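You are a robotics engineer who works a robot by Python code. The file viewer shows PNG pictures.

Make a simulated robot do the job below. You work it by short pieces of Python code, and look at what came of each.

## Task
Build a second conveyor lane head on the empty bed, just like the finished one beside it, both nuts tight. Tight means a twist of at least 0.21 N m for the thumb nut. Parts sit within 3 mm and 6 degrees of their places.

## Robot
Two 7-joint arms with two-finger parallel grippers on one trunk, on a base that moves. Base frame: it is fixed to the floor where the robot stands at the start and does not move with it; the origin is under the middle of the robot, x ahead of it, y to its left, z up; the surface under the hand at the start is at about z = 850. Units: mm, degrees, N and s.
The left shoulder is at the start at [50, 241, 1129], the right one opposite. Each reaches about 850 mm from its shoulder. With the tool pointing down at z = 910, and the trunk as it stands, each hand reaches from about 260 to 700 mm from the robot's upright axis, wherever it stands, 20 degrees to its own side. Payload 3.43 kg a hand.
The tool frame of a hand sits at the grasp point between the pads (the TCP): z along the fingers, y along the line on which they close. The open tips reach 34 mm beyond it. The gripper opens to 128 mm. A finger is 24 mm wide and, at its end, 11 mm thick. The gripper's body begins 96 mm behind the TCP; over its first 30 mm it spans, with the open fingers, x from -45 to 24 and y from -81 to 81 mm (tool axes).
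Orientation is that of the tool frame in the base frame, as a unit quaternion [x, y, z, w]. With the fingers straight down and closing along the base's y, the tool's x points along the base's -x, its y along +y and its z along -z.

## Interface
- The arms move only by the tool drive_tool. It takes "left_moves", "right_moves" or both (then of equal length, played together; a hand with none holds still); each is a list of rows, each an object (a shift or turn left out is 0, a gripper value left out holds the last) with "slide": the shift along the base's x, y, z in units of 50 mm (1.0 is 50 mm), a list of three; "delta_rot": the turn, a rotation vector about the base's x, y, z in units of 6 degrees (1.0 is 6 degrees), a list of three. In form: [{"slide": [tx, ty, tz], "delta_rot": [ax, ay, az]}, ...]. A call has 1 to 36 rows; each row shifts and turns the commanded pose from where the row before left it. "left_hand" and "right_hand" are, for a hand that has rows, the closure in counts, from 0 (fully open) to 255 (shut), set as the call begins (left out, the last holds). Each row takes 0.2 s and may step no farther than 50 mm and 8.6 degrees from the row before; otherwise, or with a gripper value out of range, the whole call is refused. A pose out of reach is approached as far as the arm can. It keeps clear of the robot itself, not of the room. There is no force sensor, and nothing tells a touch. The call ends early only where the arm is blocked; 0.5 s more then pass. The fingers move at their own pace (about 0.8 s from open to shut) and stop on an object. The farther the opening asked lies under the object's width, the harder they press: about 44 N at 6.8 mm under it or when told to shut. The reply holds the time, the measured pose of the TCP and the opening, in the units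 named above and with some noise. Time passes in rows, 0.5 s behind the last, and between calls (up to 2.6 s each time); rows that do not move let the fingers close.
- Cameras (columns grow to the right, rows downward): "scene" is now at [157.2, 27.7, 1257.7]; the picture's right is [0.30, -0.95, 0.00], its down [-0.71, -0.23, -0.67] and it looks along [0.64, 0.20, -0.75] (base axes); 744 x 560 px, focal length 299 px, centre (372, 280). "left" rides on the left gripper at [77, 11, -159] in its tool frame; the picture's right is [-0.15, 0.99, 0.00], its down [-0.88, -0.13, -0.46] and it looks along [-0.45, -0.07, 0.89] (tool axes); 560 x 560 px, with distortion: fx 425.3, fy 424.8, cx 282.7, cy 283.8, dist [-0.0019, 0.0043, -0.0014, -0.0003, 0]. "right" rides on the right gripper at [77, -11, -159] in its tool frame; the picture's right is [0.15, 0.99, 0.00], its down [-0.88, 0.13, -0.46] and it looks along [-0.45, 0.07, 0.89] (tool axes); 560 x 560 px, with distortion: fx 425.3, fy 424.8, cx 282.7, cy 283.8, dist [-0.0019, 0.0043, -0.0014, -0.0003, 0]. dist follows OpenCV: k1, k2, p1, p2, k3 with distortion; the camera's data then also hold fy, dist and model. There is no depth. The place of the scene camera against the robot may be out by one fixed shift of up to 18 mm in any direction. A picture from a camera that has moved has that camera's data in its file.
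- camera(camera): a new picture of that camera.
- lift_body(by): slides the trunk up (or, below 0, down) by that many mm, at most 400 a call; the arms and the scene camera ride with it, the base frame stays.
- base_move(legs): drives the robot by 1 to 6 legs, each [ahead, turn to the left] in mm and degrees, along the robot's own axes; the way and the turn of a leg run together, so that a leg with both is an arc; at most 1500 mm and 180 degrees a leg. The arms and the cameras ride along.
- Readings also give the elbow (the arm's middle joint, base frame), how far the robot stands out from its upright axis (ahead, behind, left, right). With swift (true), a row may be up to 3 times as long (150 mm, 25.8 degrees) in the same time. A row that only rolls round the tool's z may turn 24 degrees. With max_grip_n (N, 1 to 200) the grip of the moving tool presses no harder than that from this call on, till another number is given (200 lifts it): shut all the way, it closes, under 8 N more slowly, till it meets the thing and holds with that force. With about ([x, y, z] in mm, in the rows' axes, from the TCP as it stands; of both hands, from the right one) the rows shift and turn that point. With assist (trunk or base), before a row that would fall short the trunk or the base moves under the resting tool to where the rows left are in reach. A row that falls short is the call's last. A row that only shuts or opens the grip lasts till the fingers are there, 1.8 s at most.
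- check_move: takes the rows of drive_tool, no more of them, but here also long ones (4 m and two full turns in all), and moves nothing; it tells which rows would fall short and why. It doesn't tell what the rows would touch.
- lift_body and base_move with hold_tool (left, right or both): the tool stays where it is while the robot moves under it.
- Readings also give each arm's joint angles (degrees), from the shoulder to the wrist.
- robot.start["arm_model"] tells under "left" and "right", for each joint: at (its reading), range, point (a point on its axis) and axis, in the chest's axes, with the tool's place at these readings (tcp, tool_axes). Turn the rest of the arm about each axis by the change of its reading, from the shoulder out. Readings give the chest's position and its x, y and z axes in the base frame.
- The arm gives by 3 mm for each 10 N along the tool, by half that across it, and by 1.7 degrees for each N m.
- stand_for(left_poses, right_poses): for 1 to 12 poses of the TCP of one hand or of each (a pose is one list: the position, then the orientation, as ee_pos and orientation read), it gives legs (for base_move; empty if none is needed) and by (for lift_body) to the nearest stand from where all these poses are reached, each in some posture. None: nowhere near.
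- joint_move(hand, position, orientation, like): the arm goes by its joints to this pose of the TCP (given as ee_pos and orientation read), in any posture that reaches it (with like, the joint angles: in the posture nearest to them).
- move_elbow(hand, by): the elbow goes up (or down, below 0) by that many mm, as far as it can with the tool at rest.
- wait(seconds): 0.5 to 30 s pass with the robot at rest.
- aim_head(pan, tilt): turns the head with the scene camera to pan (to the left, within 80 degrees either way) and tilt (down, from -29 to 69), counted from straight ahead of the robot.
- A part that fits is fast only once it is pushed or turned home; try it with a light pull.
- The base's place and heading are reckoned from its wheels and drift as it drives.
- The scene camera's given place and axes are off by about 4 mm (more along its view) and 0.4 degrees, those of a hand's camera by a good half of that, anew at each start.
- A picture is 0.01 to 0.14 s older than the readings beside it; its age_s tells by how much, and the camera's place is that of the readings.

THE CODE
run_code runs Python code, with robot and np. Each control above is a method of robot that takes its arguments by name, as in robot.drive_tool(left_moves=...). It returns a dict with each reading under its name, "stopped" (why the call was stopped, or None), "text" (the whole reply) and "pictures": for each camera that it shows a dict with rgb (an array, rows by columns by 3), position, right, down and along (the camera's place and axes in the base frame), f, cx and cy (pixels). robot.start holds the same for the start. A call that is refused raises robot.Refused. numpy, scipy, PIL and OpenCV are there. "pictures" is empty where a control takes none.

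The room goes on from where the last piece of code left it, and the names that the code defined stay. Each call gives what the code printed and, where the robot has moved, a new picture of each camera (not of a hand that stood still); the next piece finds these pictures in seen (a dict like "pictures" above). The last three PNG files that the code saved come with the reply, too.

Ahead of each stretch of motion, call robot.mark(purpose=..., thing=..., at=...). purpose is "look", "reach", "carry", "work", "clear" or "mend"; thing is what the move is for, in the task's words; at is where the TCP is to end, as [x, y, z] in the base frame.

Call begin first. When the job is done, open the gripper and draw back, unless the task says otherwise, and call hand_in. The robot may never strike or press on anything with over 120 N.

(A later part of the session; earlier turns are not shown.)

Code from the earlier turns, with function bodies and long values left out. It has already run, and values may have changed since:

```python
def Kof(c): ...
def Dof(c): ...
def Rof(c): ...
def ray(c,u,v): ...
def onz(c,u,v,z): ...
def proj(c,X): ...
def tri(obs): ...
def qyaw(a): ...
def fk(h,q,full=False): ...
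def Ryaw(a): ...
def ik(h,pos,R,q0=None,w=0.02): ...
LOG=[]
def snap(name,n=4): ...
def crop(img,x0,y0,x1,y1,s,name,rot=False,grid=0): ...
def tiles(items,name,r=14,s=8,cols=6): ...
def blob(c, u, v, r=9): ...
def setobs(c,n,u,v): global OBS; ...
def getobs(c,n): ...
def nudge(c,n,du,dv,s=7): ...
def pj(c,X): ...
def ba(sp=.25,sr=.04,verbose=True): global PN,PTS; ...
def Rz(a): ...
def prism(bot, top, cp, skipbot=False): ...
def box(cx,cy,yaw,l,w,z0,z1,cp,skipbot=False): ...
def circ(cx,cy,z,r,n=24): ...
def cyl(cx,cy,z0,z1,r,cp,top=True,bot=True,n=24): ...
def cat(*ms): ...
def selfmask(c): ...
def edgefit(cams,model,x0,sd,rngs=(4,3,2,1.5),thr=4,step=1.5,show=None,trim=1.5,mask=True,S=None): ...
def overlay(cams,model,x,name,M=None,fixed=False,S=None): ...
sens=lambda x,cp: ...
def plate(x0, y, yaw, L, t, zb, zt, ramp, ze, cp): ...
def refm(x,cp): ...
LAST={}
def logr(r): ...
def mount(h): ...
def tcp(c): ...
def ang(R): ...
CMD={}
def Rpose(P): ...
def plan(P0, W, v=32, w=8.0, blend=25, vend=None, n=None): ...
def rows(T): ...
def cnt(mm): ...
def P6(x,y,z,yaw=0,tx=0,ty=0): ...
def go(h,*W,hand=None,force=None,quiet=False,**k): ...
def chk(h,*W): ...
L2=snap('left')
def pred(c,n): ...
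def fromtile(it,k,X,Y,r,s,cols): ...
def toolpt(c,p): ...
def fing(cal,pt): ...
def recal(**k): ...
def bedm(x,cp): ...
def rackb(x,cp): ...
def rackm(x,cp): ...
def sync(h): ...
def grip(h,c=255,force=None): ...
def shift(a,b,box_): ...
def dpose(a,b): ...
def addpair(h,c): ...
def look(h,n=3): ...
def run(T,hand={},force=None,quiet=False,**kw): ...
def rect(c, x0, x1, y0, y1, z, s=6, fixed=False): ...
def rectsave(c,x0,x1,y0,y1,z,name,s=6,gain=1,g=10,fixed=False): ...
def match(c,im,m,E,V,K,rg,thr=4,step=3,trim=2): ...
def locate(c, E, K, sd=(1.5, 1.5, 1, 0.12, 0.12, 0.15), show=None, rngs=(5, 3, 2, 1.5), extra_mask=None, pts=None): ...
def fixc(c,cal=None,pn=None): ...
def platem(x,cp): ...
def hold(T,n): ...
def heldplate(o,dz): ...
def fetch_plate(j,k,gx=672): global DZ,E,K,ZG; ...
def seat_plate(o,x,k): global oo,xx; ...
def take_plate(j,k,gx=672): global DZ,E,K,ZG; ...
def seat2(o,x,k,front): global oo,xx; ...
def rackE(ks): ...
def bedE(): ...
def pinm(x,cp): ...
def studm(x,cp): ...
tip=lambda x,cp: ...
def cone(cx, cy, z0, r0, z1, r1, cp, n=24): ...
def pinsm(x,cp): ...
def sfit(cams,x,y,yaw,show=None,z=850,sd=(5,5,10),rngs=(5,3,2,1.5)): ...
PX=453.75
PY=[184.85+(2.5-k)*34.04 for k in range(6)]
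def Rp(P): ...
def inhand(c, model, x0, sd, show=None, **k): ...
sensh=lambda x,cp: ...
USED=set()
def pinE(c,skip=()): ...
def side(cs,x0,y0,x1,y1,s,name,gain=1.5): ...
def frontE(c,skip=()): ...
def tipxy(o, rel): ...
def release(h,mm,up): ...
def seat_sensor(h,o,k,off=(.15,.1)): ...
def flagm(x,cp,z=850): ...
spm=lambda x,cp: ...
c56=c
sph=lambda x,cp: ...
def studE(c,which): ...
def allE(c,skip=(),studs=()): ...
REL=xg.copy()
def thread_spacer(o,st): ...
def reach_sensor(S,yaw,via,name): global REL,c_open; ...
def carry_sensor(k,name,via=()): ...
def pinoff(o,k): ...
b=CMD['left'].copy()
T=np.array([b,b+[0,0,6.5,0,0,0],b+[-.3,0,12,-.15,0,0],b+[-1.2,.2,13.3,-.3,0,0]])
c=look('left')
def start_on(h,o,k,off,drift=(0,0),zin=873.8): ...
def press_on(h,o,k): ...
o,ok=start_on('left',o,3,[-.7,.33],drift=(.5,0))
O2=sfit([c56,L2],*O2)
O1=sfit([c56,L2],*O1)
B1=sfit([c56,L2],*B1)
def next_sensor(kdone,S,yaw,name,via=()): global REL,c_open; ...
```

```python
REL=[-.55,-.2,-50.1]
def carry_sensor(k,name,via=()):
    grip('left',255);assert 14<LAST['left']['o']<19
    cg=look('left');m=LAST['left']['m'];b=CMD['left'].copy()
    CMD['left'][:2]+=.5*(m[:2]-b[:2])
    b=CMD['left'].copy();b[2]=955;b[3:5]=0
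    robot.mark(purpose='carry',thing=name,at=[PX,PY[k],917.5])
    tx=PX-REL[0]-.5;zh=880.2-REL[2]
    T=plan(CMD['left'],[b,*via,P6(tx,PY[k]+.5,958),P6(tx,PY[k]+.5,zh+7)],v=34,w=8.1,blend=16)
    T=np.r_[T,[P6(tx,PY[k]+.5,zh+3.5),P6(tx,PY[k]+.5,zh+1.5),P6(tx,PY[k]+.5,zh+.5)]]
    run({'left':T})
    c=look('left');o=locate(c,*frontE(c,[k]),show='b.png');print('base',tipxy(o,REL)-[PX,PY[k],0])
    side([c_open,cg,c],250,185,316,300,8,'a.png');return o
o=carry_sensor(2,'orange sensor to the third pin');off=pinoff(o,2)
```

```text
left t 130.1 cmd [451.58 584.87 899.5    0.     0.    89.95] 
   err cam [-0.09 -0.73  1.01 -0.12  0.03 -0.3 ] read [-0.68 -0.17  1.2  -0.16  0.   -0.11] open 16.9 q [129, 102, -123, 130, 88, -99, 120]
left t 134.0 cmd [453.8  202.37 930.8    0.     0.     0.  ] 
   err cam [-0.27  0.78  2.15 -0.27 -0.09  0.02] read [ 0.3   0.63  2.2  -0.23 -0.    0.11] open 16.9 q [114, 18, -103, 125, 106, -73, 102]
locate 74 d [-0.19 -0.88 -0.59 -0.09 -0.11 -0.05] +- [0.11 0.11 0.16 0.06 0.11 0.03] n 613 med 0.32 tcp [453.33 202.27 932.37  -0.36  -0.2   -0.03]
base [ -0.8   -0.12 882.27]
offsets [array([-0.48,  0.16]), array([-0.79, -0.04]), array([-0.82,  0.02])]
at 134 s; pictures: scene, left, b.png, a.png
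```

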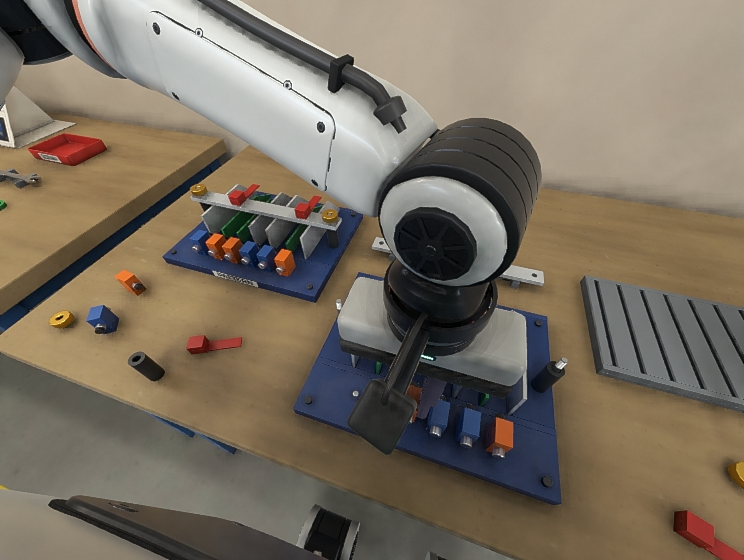

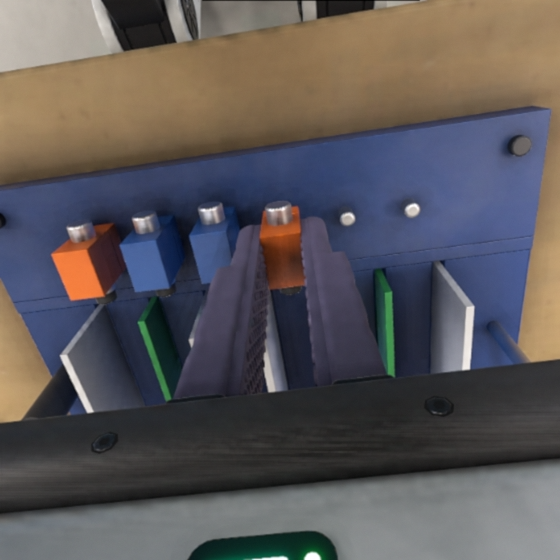

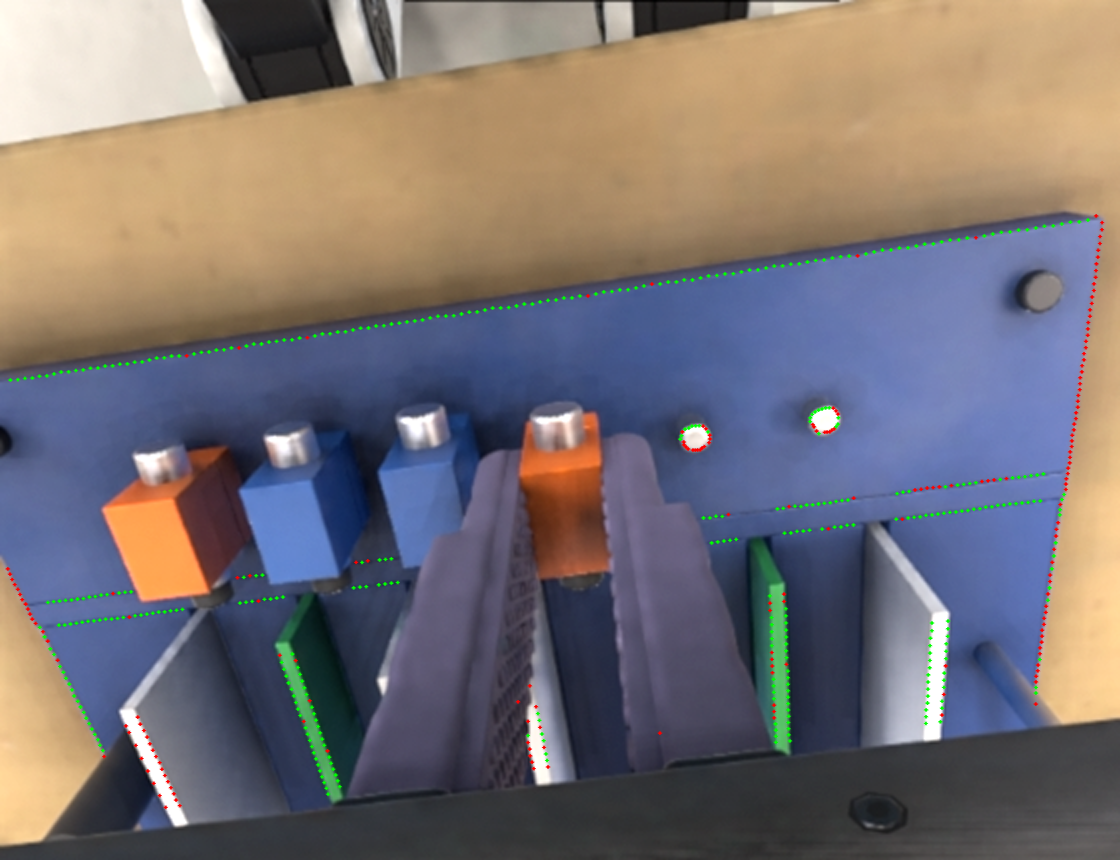

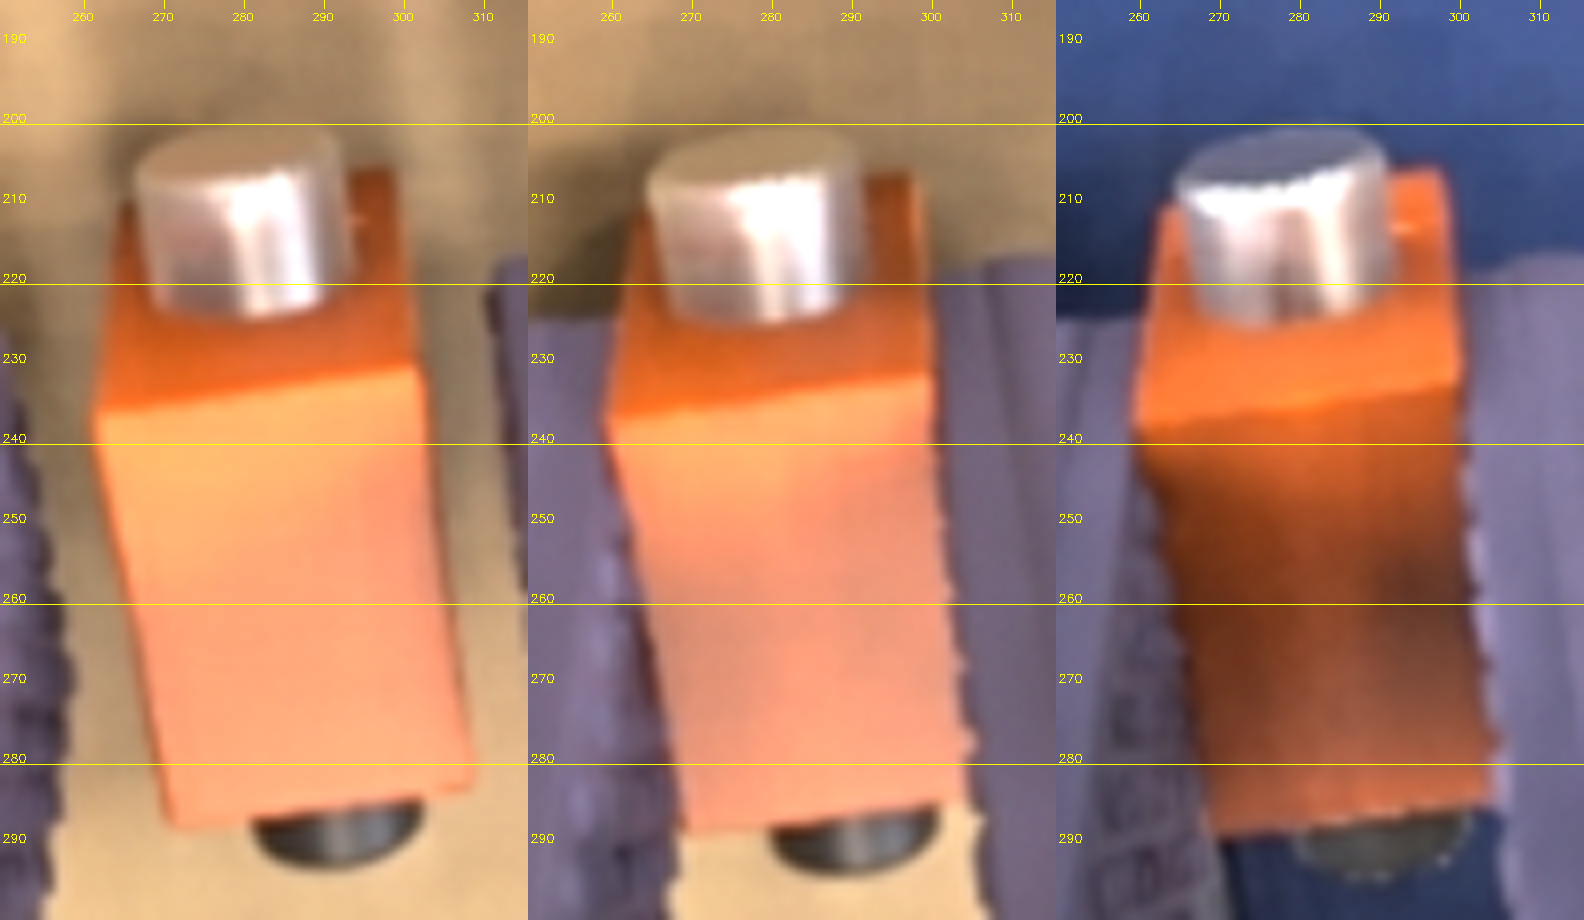

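```python
REL=[-.25,-.2,-49.8]
o,ok=start_on('left',o,2,[-.6,.05],drift=(.3,0))
if ok: oo=press_on('left',o,2)
```

```text
corr [-0.4   0.16  0.    0.    0.    0.  ]
left t 135.2 cmd [453.4  202.53 922.03   0.     0.     0.  ] 
   err cam [-0.97  0.48  1.68 -0.31 -0.13  0.01] read [-0.8   0.57  1.37 -0.23 -0.    0.11] open 16.9 q [113, 18, -104, 126, 104, -72, 102]
locate 75 d [ 0.62 -0.71 -0.54 -0.   -0.05 -0.01] +- [0.09 0.11 0.16 0.05 0.11 0.03] n 560 med 0.29 tcp [453.05 202.31 923.17  -0.31  -0.18  -0.  ]
base [ -0.8   -0.04 873.37]
left t 136.0 cmd [453.4  202.53 913.46   0.     0.     0.  ] 
   err cam [ 0.39  0.37  5.44 -0.27 -0.04  0.  ] read [ 0.3   0.17  5.84 -0.23 -0.    0.11] open 16.9 q [112, 18, -105, 126, 104, -72, 103]
locate 76 d [-0.67 -0.92 -0.85  0.03 -0.01  0.01] +- [0.08 0.11 0.16 0.05 0.11 0.03] n 525 med 0.30 tcp [453.12 201.98 918.04  -0.24  -0.05   0.01]
base [ -0.84  -0.3  868.25]
at 136 s; pictures: scene, left, a.png
```

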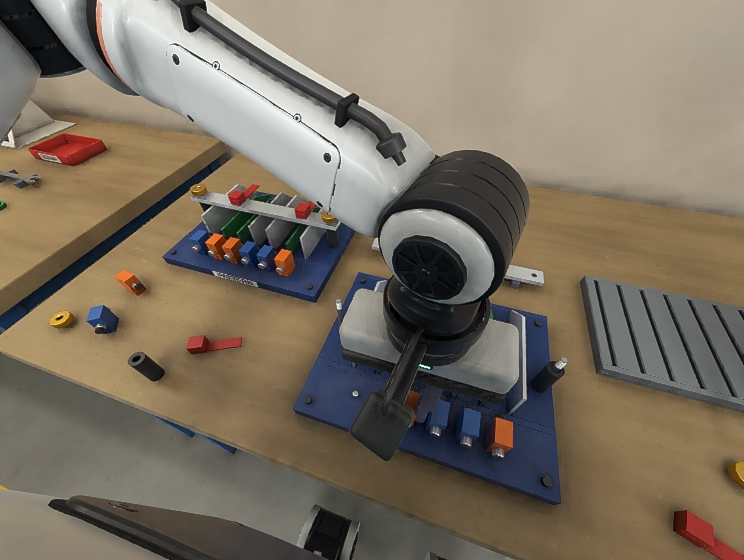

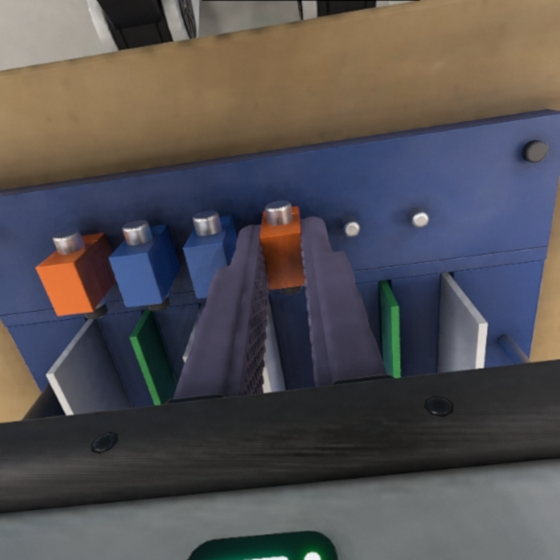

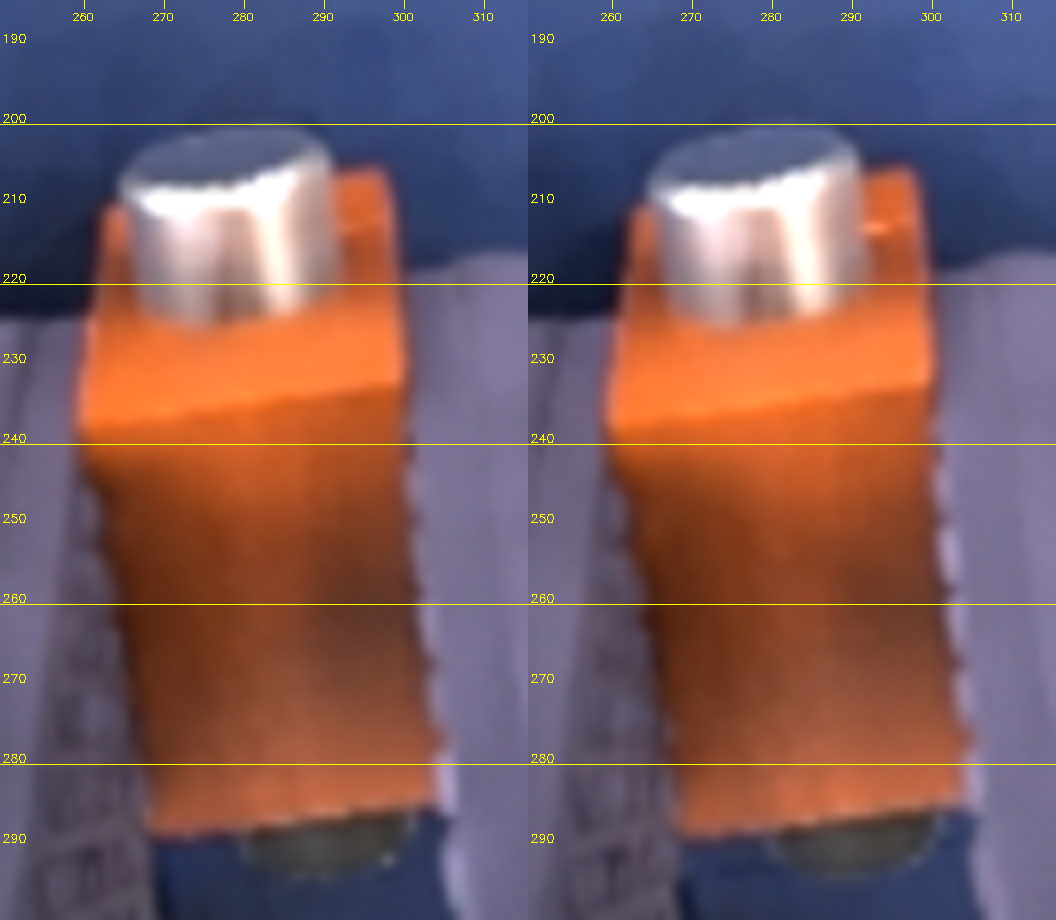

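```python
def next_sensor(kdone,S,yaw,name,via=()):
    global REL,c_open
    robot.mark(purpose='clear',thing='sensor just set on its pin',at=[PX,PY[kdone],960])
    release('left',22.5,2.8);USED.add(kdone)
    c=look('left');o=locate(c,*frontE(c));CMD['left'][:3]=o['tcp'][:3]+[.3,.2,.6];CMD['left'][3:5]=o['tcp'][3:5]
    robot.mark(purpose='reach',thing=name,at=[S[0],S[1],899.5])
    b=CMD['left'].copy();b[2]=972
    go('left',b,*via,P6(S[0],S[1],965,yaw),P6(S[0],S[1],935,yaw),v=36,w=8.1,blend=18)
    c=look('left');z=tcp(c)[0][2];x=inhand(c,sensh,[0,0,0,850-z],[3,3,3,.5],rngs=(6,4,2,1.5));print('from above',x)
    d=.65*Rz(yaw)@[x[0],x[1]+.2,0];assert np.abs(d).max()<5
    b=CMD['left']+[d[0],d[1],0,0,0,x[2]*.7];b[2]=899.5
    T=plan(CMD['left'],[b],v=12);run({'left':T},{'left':cnt(28)})
    c_open=look('left');x=inhand(c_open,sensh,[0,0,0,-49.5],[3,3,3,.3],show='a.png');print('in hand',x);REL=[x[0],-.2,x[3]];return x
x=next_sensor(2,O1,O1[2],'last orange sensor')
```

```text
left t 136.8 cmd [453.4  202.53 916.26   0.     0.     0.  ] 
   err cam [-1.77  0.6   0.86 -0.29  0.03  0.06] read [ 0.4   0.67  1.74 -0.23 -0.    0.23] open 22.8 q [112, 18, -105, 126, 104, -72, 103]
locate 77 d [ 0.16 -0.45 -0.01  0.04 -0.02 -0.03] +- [0.08 0.11 0.16 0.05 0.11 0.03] n 496 med 0.27 tcp [451.78 202.69 917.1   -0.25   0.01   0.03]
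left t 140.8 cmd [515.25 700.94 935.     0.     0.   -98.44] 
   err cam [ 1.05  1.03  0.   -0.17 -0.29 -0.02] read [ 1.85  1.96 -0.6  -0.17 -0.15  0.25] open 22.8 q [103, 93, -95, 100, 91, -98, -91]
from above [  1.51  -1.11  -1.26 -84.77]
left t 142.1 cmd [514.52 700.05 899.5    0.     0.   -99.32] 
   err cam [ 0.47  1.24 -0.13 -0.2  -0.21 -0.16] read [ 1.08  2.05  0.4  -0.19 -0.31  0.08] open 27.7 q [100, 94, -98, 102, 90, -92, -92]
in hand [  0.4    0.3   -0.24 -49.44]
at 142 s; pictures: scene, left, a.png
```

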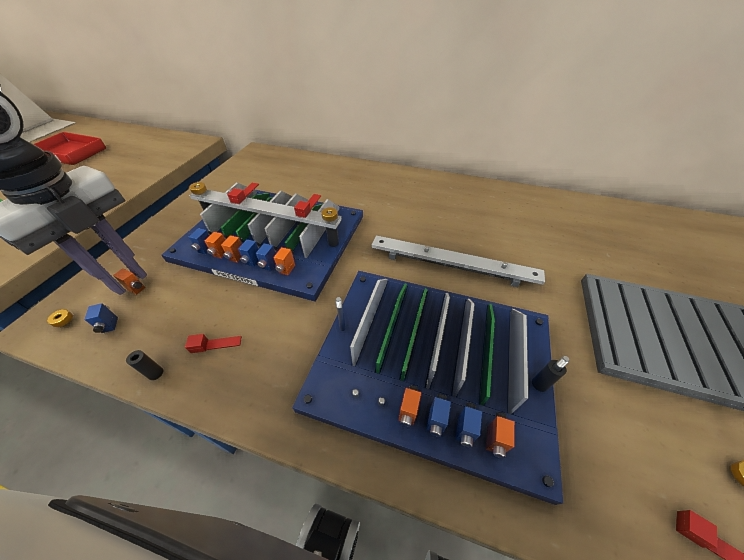

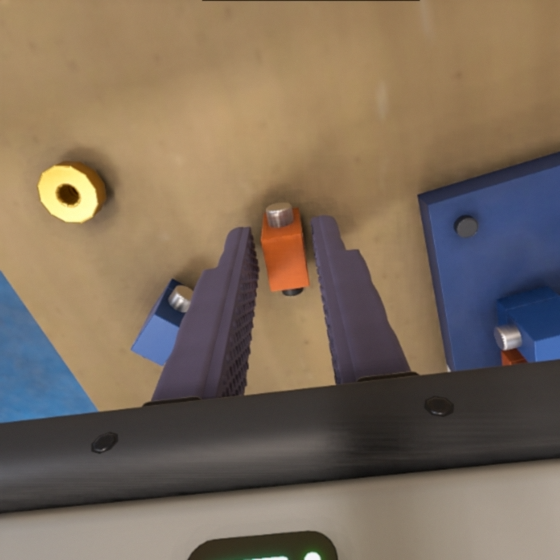

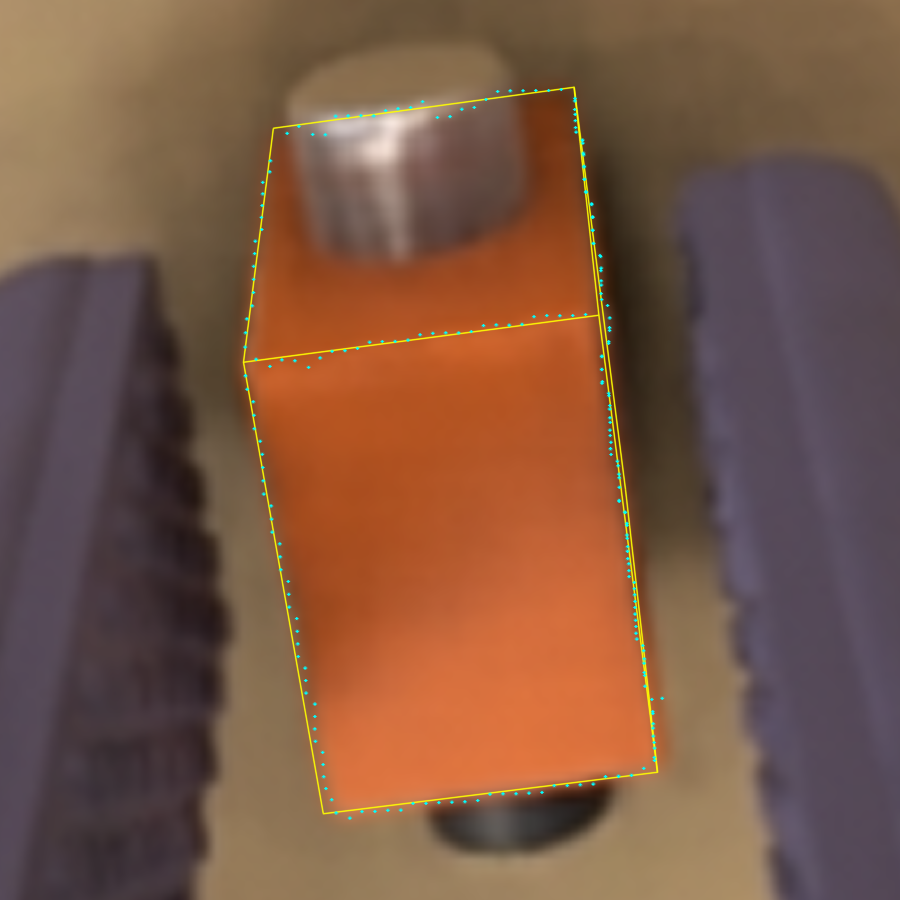

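```python
o=carry_sensor(1,'orange sensor to the second pin',via=[P6(458,400,960,-30)]);off=pinoff(o,1)
```

```text
left t 142.9 cmd [514.52 700.05 899.5    0.     0.   -99.32] 
   err cam [ 0.4   1.37 -0.13 -0.2  -0.21 -0.14] read [ 0.98  2.15  0.4  -0.19 -0.31  0.08] open 16.5 q [99, 94, -98, 102, 90, -92, -92]
left t 147.2 cmd [452.85 236.41 930.14   0.     0.     0.  ] 
   err cam [-1.02 -0.82  1.83  0.14 -0.15 -0.35] read [ 0.25 -0.41  1.46  0.11 -0.11 -0.34] open 16.5 q [105, 26, -96, 130, 101, -82, 101]
locate 81 d [ 0.35 -0.39 -1.24 -0.06 -0.09 -0.  ] +- [0.11 0.12 0.18 0.07 0.11 0.04] n 483 med 0.32 tcp [452.18 235.2  930.73   0.08  -0.24  -0.35]
base [ -0.97  -0.84 881.29]
offsets [array([-0.3 ,  0.09]), array([-0.91, -0.14]), array([-0.86, -0.08])]
at 147 s; pictures: scene, left, b.png, a.png
```

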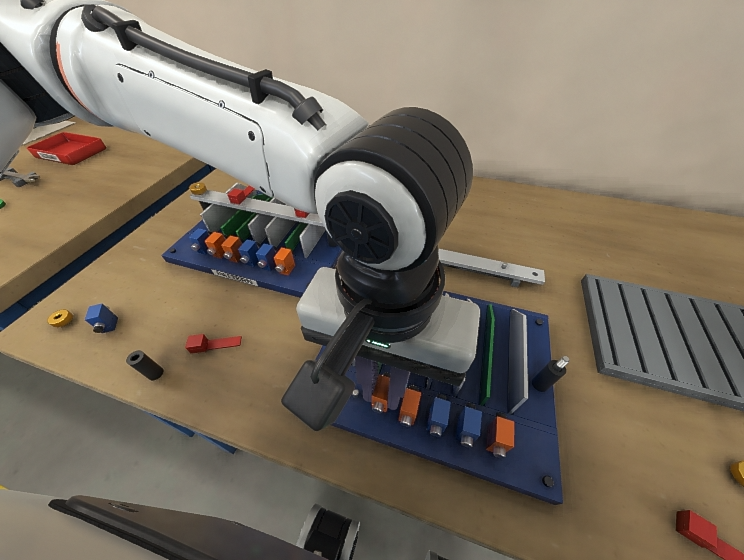

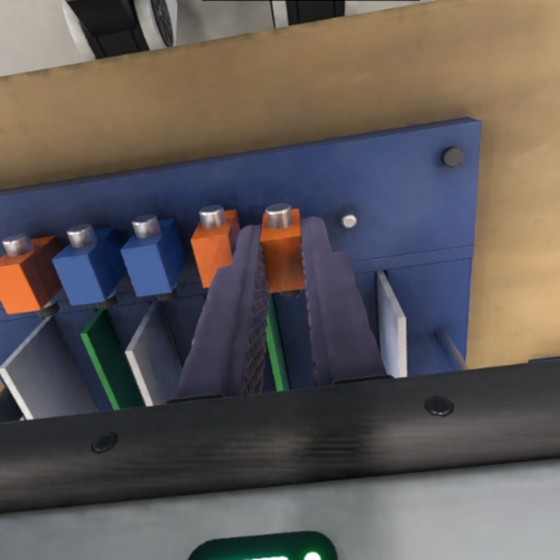

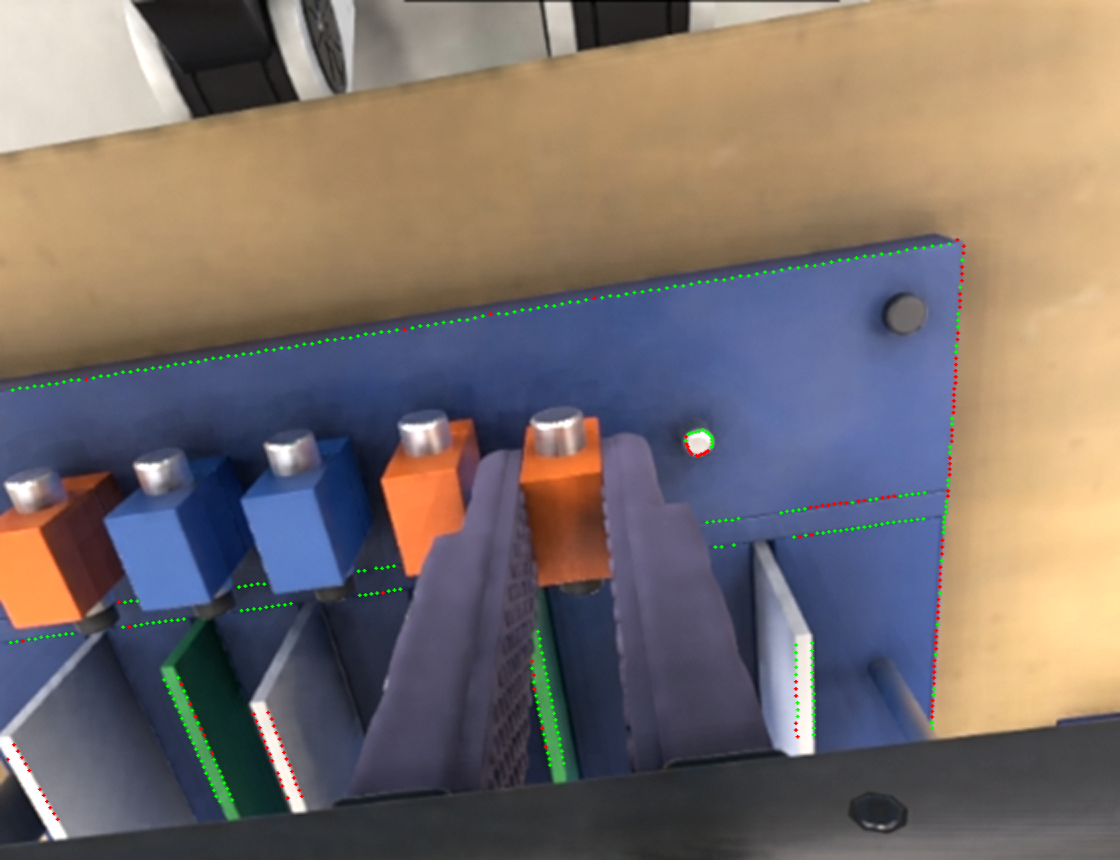

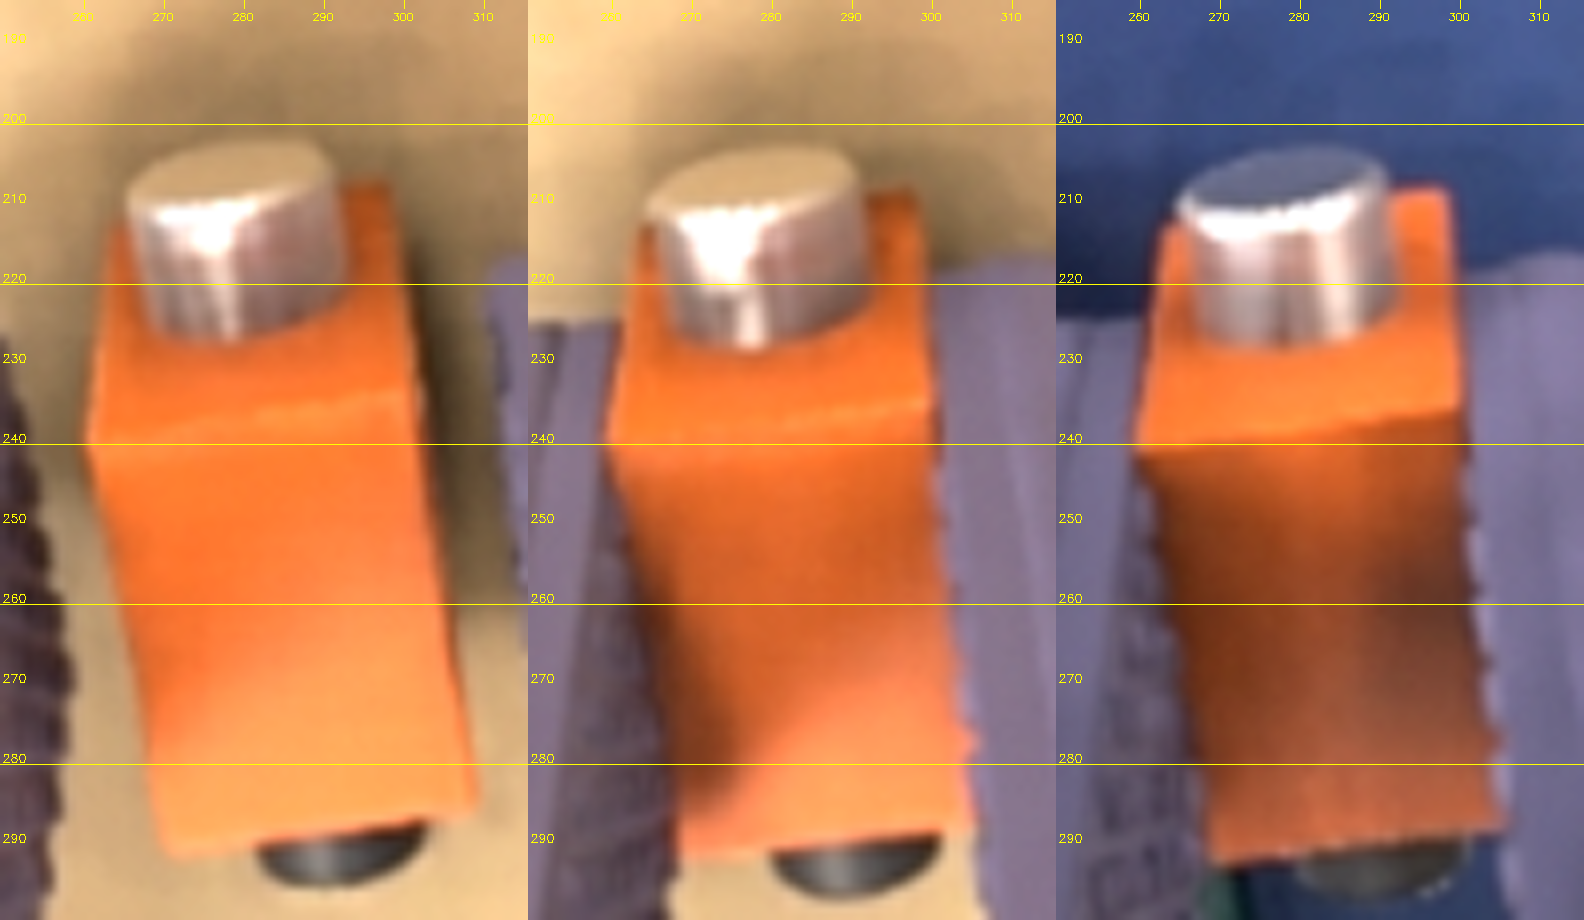

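```python
REL=[.8,-.2,-49.3]
o,ok=start_on('left',o,1,[-.6,0],drift=(.2,0))
assert ok
oo=press_on('left',o,1);assert tipxy(oo,REL)[2]<868.9
x=next_sensor(1,B1,B1[2]-360,'last blue sensor')
```

```text
corr [-0.23  0.84  0.    0.    0.    0.  ]
left t 148.3 cmd [452.62 237.25 922.51   0.     0.     0.  ] 
   err cam [-1.4  -0.19  1.55  0.13 -0.14  0.17] read [-0.02 -0.65  0.89  0.23 -0.23  0.11] open 16.5 q [105, 26, -96, 130, 100, -82, 102]
locate 82 d [ 0.63 -1.15 -0.9  -0.06 -0.07 -0.05] +- [0.1  0.12 0.16 0.07 0.11 0.04] n 450 med 0.32 tcp [451.85 235.91 923.15   0.07  -0.21   0.12]
base [ -0.91  -0.13 873.85]
left t 149.4 cmd [452.62 237.25 913.45   0.     0.     0.  ] 
   err cam [ 0.14 -1.6   3.82 -0.06 -0.2   0.1 ] read [ 0.08 -0.45  4.95  0.   -0.23  0.23] open 16.5 q [104, 26, -97, 130, 99, -81, 102]
locate 83 d [-0.63  0.19 -0.8  -0.08 -0.07 -0.01] +- [0.09 0.12 0.15 0.07 0.11 0.04] n 416 med 0.31 tcp [452.13 235.85 916.48  -0.14  -0.27   0.09]
base [ -0.59  -0.38 867.19]
left t 150.3 cmd [452.62 237.25 916.25   0.     0.     0.  ] 
   err cam [ 0.1  -0.22  0.74  0.27 -0.03  0.22] read [-0.12  0.15  0.75  0.23  0.    0.11] open 23.2 q [104, 26, -97, 130, 99, -82, 102]
locate 84 d [-1.07 -0.33 -0.7  -0.06 -0.06 -0.14] +- [0.09 0.11 0.15 0.07 0.11 0.04] n 418 med 0.29 tcp [451.65 236.7  916.3    0.21  -0.1    0.08]
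left t 154.9 cmd [ 443.1   680.48  935.      0.      0.   -142.99] 
   err cam [ 2.97 -1.66  0.47 -0.14  0.12 -0.35] read [ 2.1  -0.48  2.8  -0.14  0.07 -0.17] open 23.2 q [102, 106, -92, 116, 92, -101, -133]
from above [  0.08  -0.69  -0.92 -86.06]
left t 156.1 cmd [ 442.87  680.7   899.5     0.      0.   -143.64] 
   err cam [ 1.   -0.11 -0.07  0.08 -0.22 -0.25] read [ 1.43  0.9  -0.1  -0.04 -0.25  0.  ] open 27.7 q [99, 107, -96, 117, 89, -94, -134]
in hand [ -0.24   0.36   0.4  -49.85]
at 156 s; pictures: scene, left, a.png
```

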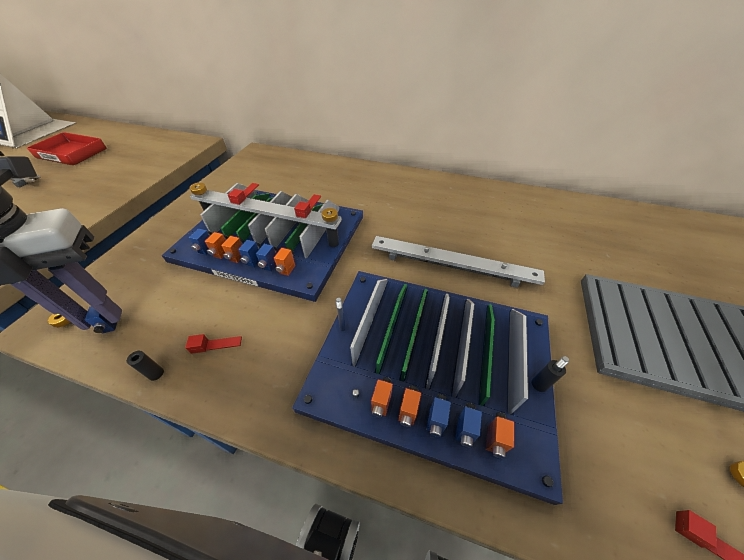

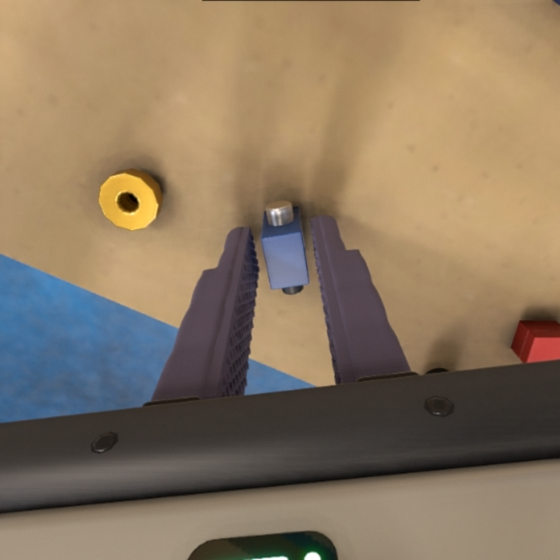

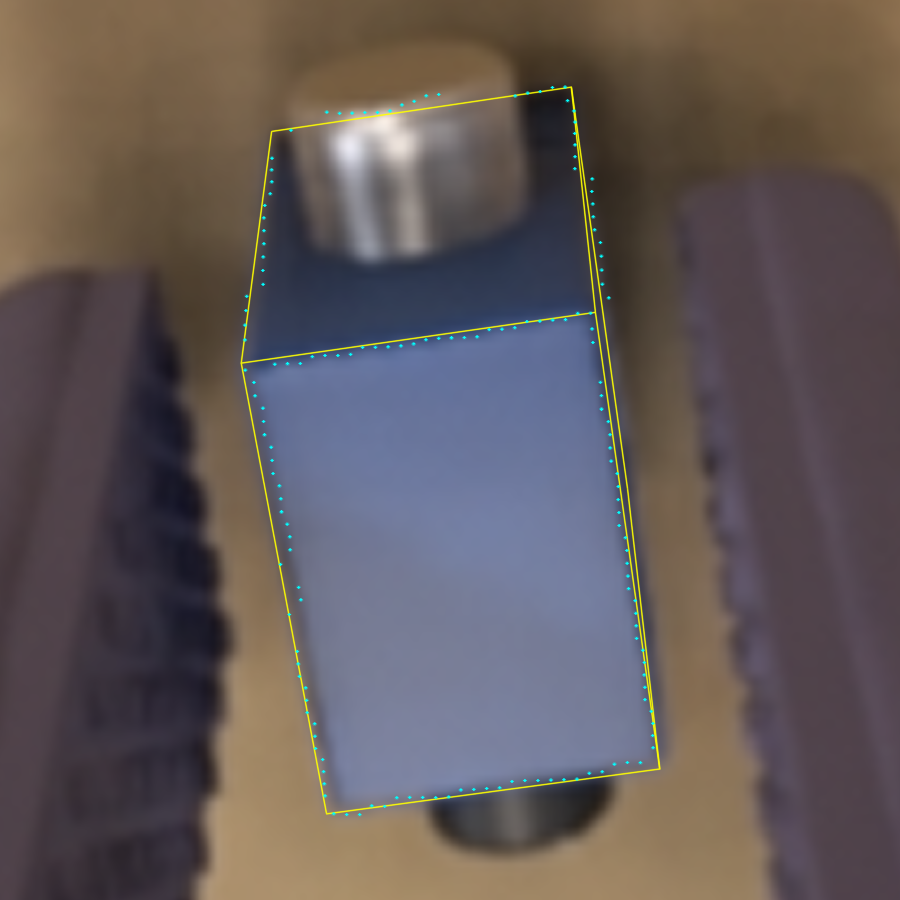

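```python
REL=[-.15,-.2,-49.5]
o=carry_sensor(0,'blue sensor to the first pin',via=[P6(460,500,962,-80)]);off=pinoff(o,0)
```

```text
left t 156.9 cmd [ 442.87  680.7   899.5     0.      0.   -143.64] 
   err cam [ 1.01  0.03 -0.08  0.1  -0.21 -0.22] read [ 1.43  1.   -0.1  -0.04 -0.25  0.  ] open 16.9 q [99, 107, -96, 117, 89, -94, -134]
left t 162.0 cmd [453.4  270.45 930.2    0.     0.     0.  ] 
   err cam [-1.52 -0.7   0.13 -0.16  0.03 -0.16] read [ 0.2  -1.65  0.6  -0.23  0.12 -0.23] open 16.9 q [102, 34, -94, 134, 98, -85, 99]
locate 88 d [ 0.74 -1.09 -1.39 -0.08 -0.08  0.03] +- [0.12 0.14 0.19 0.09 0.12 0.05] n 388 med 0.33 tcp [452.62 268.67 928.94  -0.25  -0.05  -0.14]
base [ -1.23  -1.69 879.44]
offsets [array([-0.93,  0.17]), array([-0.89,  0.37])]
at 162 s; pictures: scene, left, b.png, a.png
```

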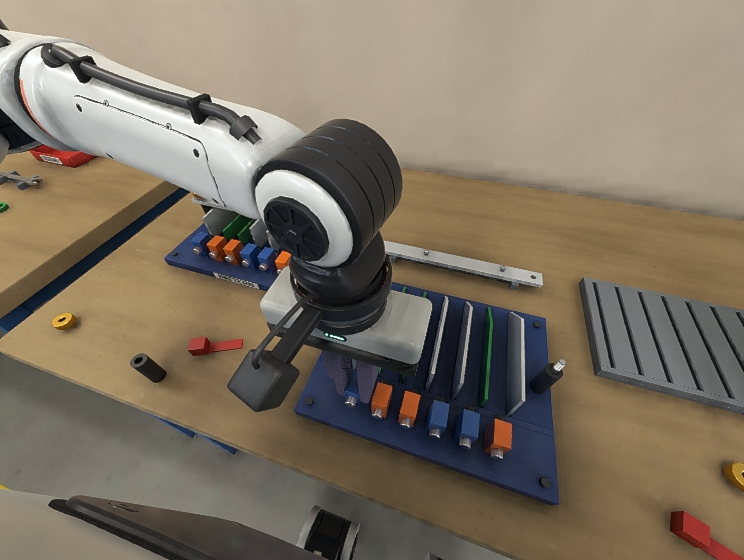

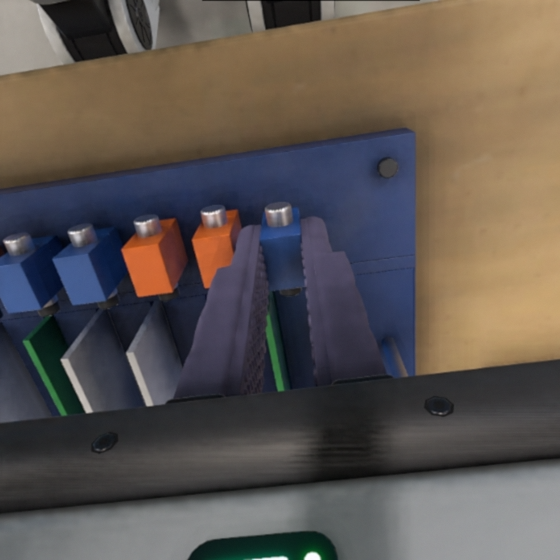

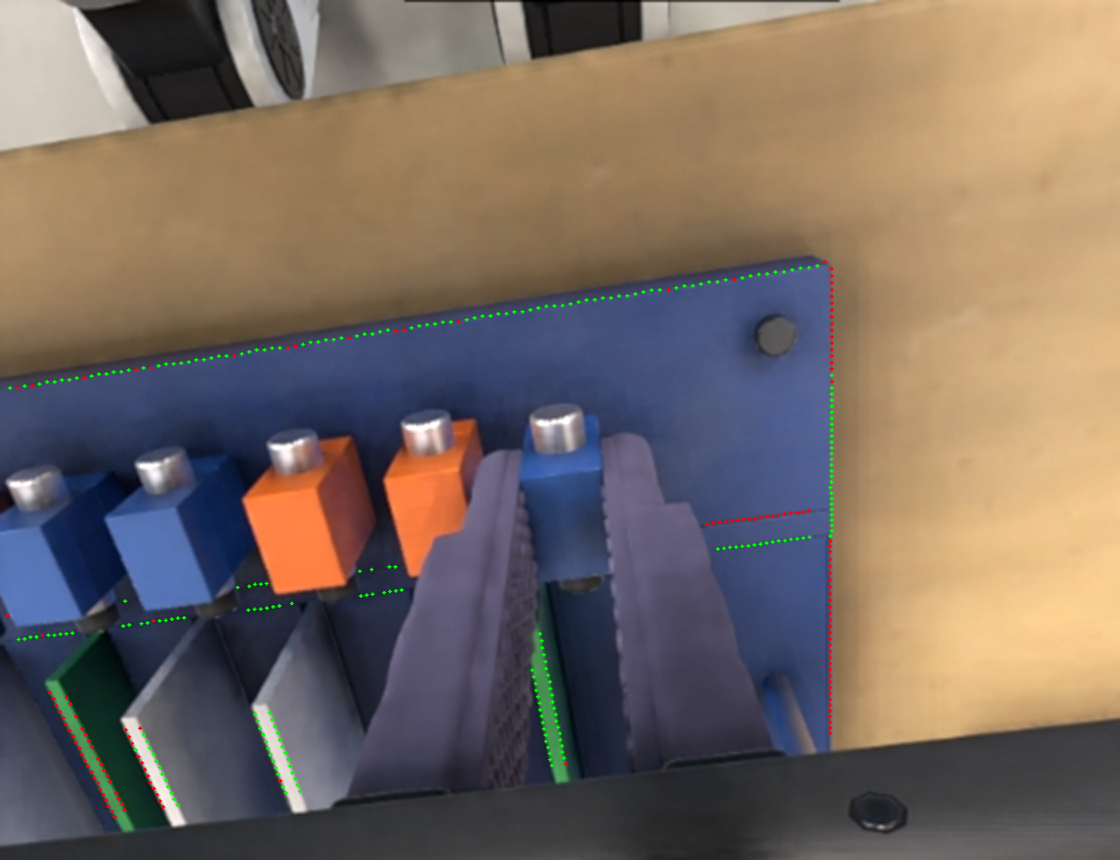

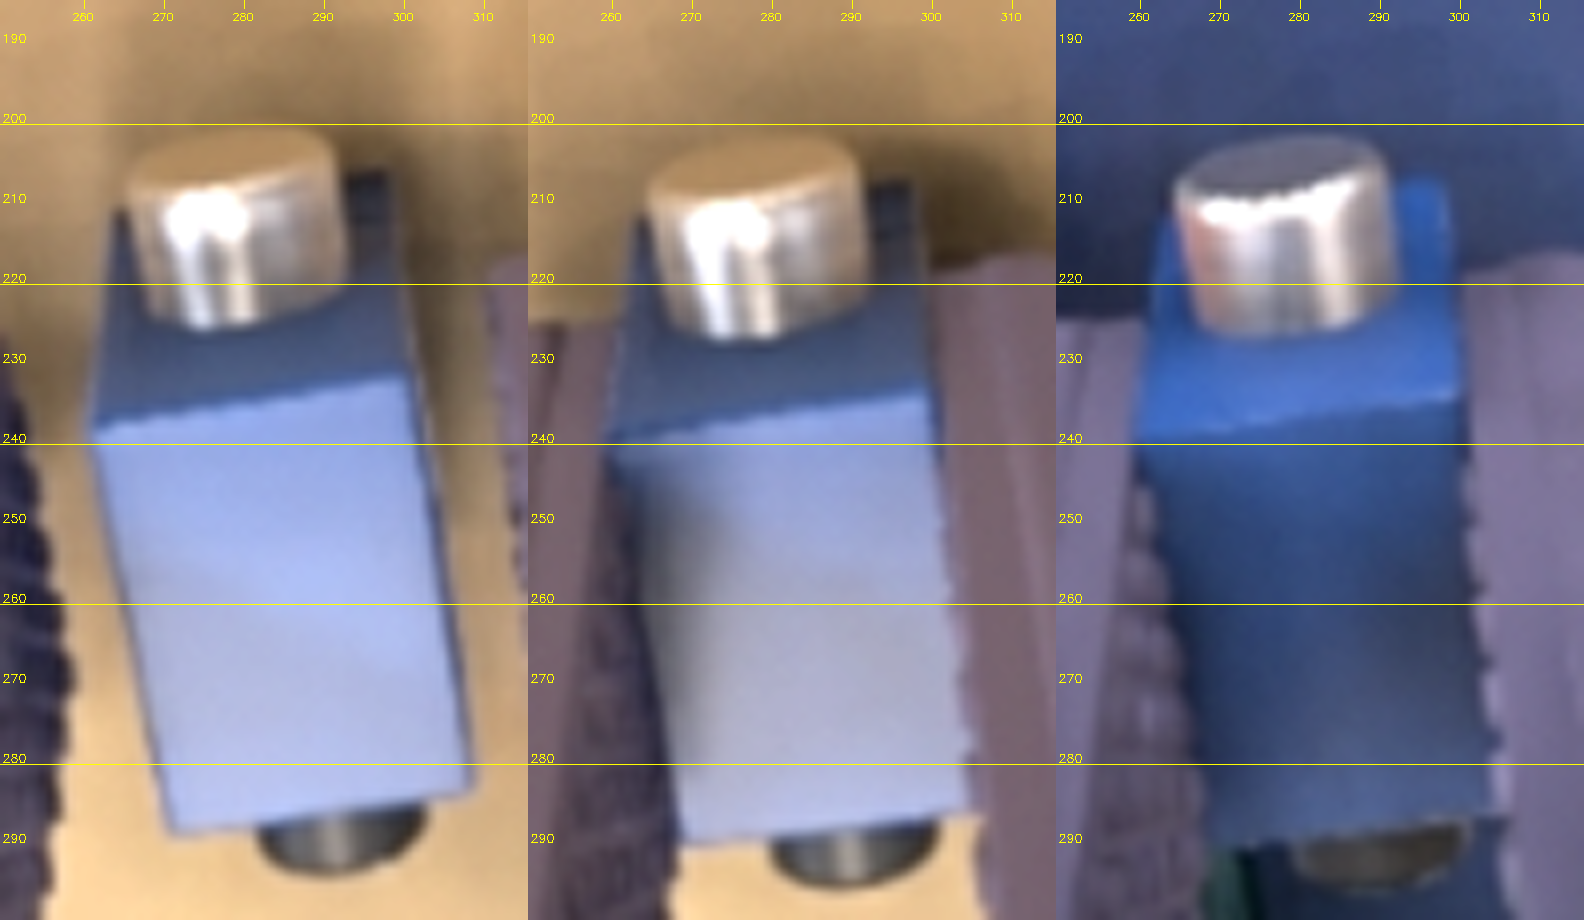

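```python
REL=[.3,-.2,-49.4]
o,ok=start_on('left',o,0,[-.65,.2],drift=(.1,0))
assert ok
oo=press_on('left',o,0)
```

```text
corr [0.03 1.9  0.   0.   0.   0.  ]
left t 163.1 cmd [453.43 272.35 924.46   0.     0.     0.  ] 
   err cam [-0.62 -1.85  0.66 -0.19 -0.02 -0.23] read [-0.53 -1.05  1.44 -0.23  0.11 -0.11] open 16.9 q [101, 35, -95, 134, 97, -84, 98]
locate 89 d [ 0.47 -0.14 -1.08 -0.02 -0.08  0.09] +- [0.12 0.14 0.17 0.09 0.12 0.05] n 361 med 0.30 tcp [453.28 270.35 924.04  -0.21  -0.1   -0.14]
base [ -0.08   0.02 874.64]
left t 164.1 cmd [453.43 272.35 914.62   0.     0.     0.  ] 
   err cam [-0.45 -0.76  2.3  -0.17  0.06 -0.28] read [ 0.47 -2.35  2.98 -0.23  0.12 -0.23] open 16.9 q [100, 34, -96, 134, 96, -84, 99]
locate 90 d [ 0.27 -1.62 -0.65 -0.16 -0.03  0.06] +- [0.1  0.14 0.19 0.08 0.11 0.05] n 318 med 0.25 tcp [453.26 269.96 916.27  -0.32   0.03  -0.22]
base [ -0.21  -0.47 866.87]
at 164 s; pictures: scene, left, a.png
```

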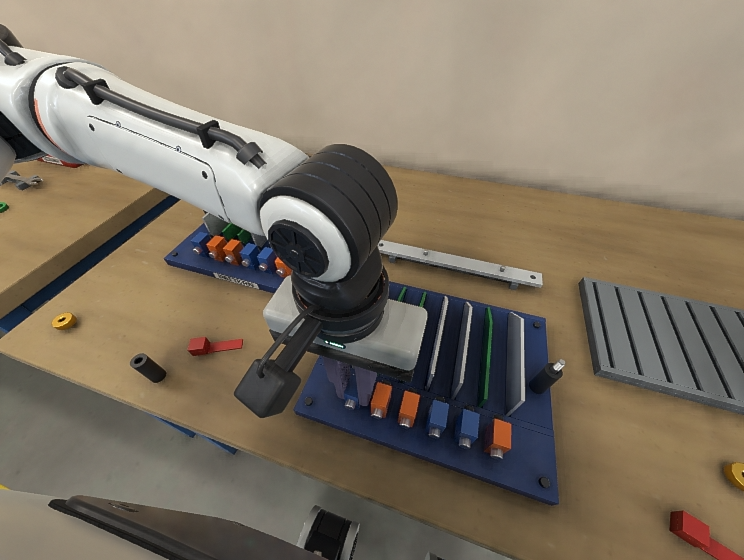

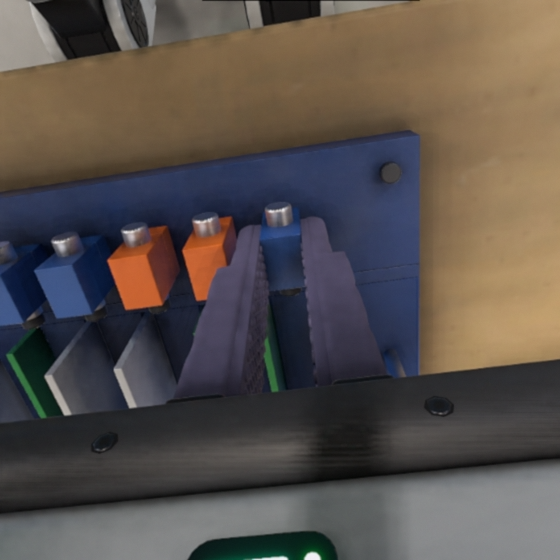

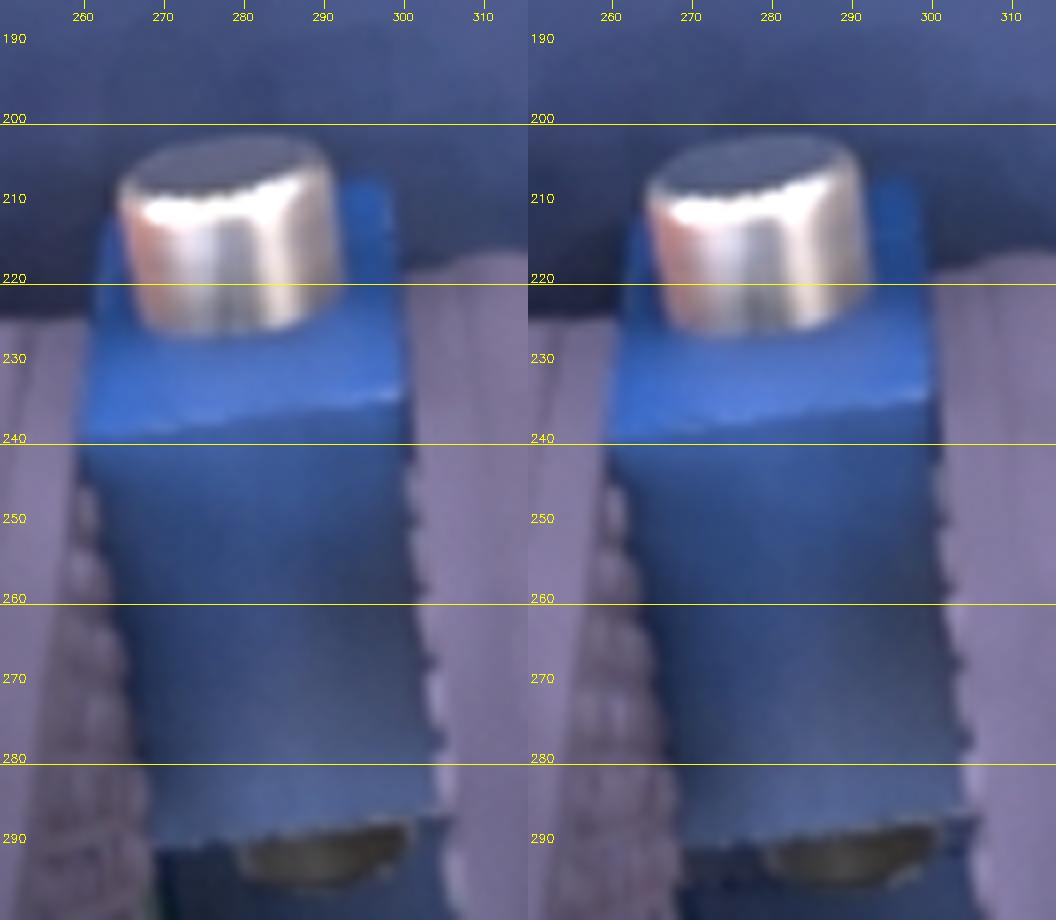

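```python
b=CMD['left'].copy();b[2]=975
chk('left',b,P6(401.2,549.1,980,-45),P6(401.2,549.1,906,-45),P6(401.2,549.1,1005,-45),P6(540,322,1015,-90),P6(540,322,921,-90),P6(540,322,990,-90),P6(739,202,960,-90),P6(739,202,895,-90),P6(739,202,985,-90),P6(540,202,985,-90),P6(540,202,944,-90))
```

```text
left hand would fall short: row 2 (row 2: joint 4 at its end (1 is at the shoulder); short by 141.0 mm and 23.0 degrees; another posture of the arm reaches the last pose; with assist the robot looks for a place from which the rows are in reach)
at 164 s; pictures: scene
```

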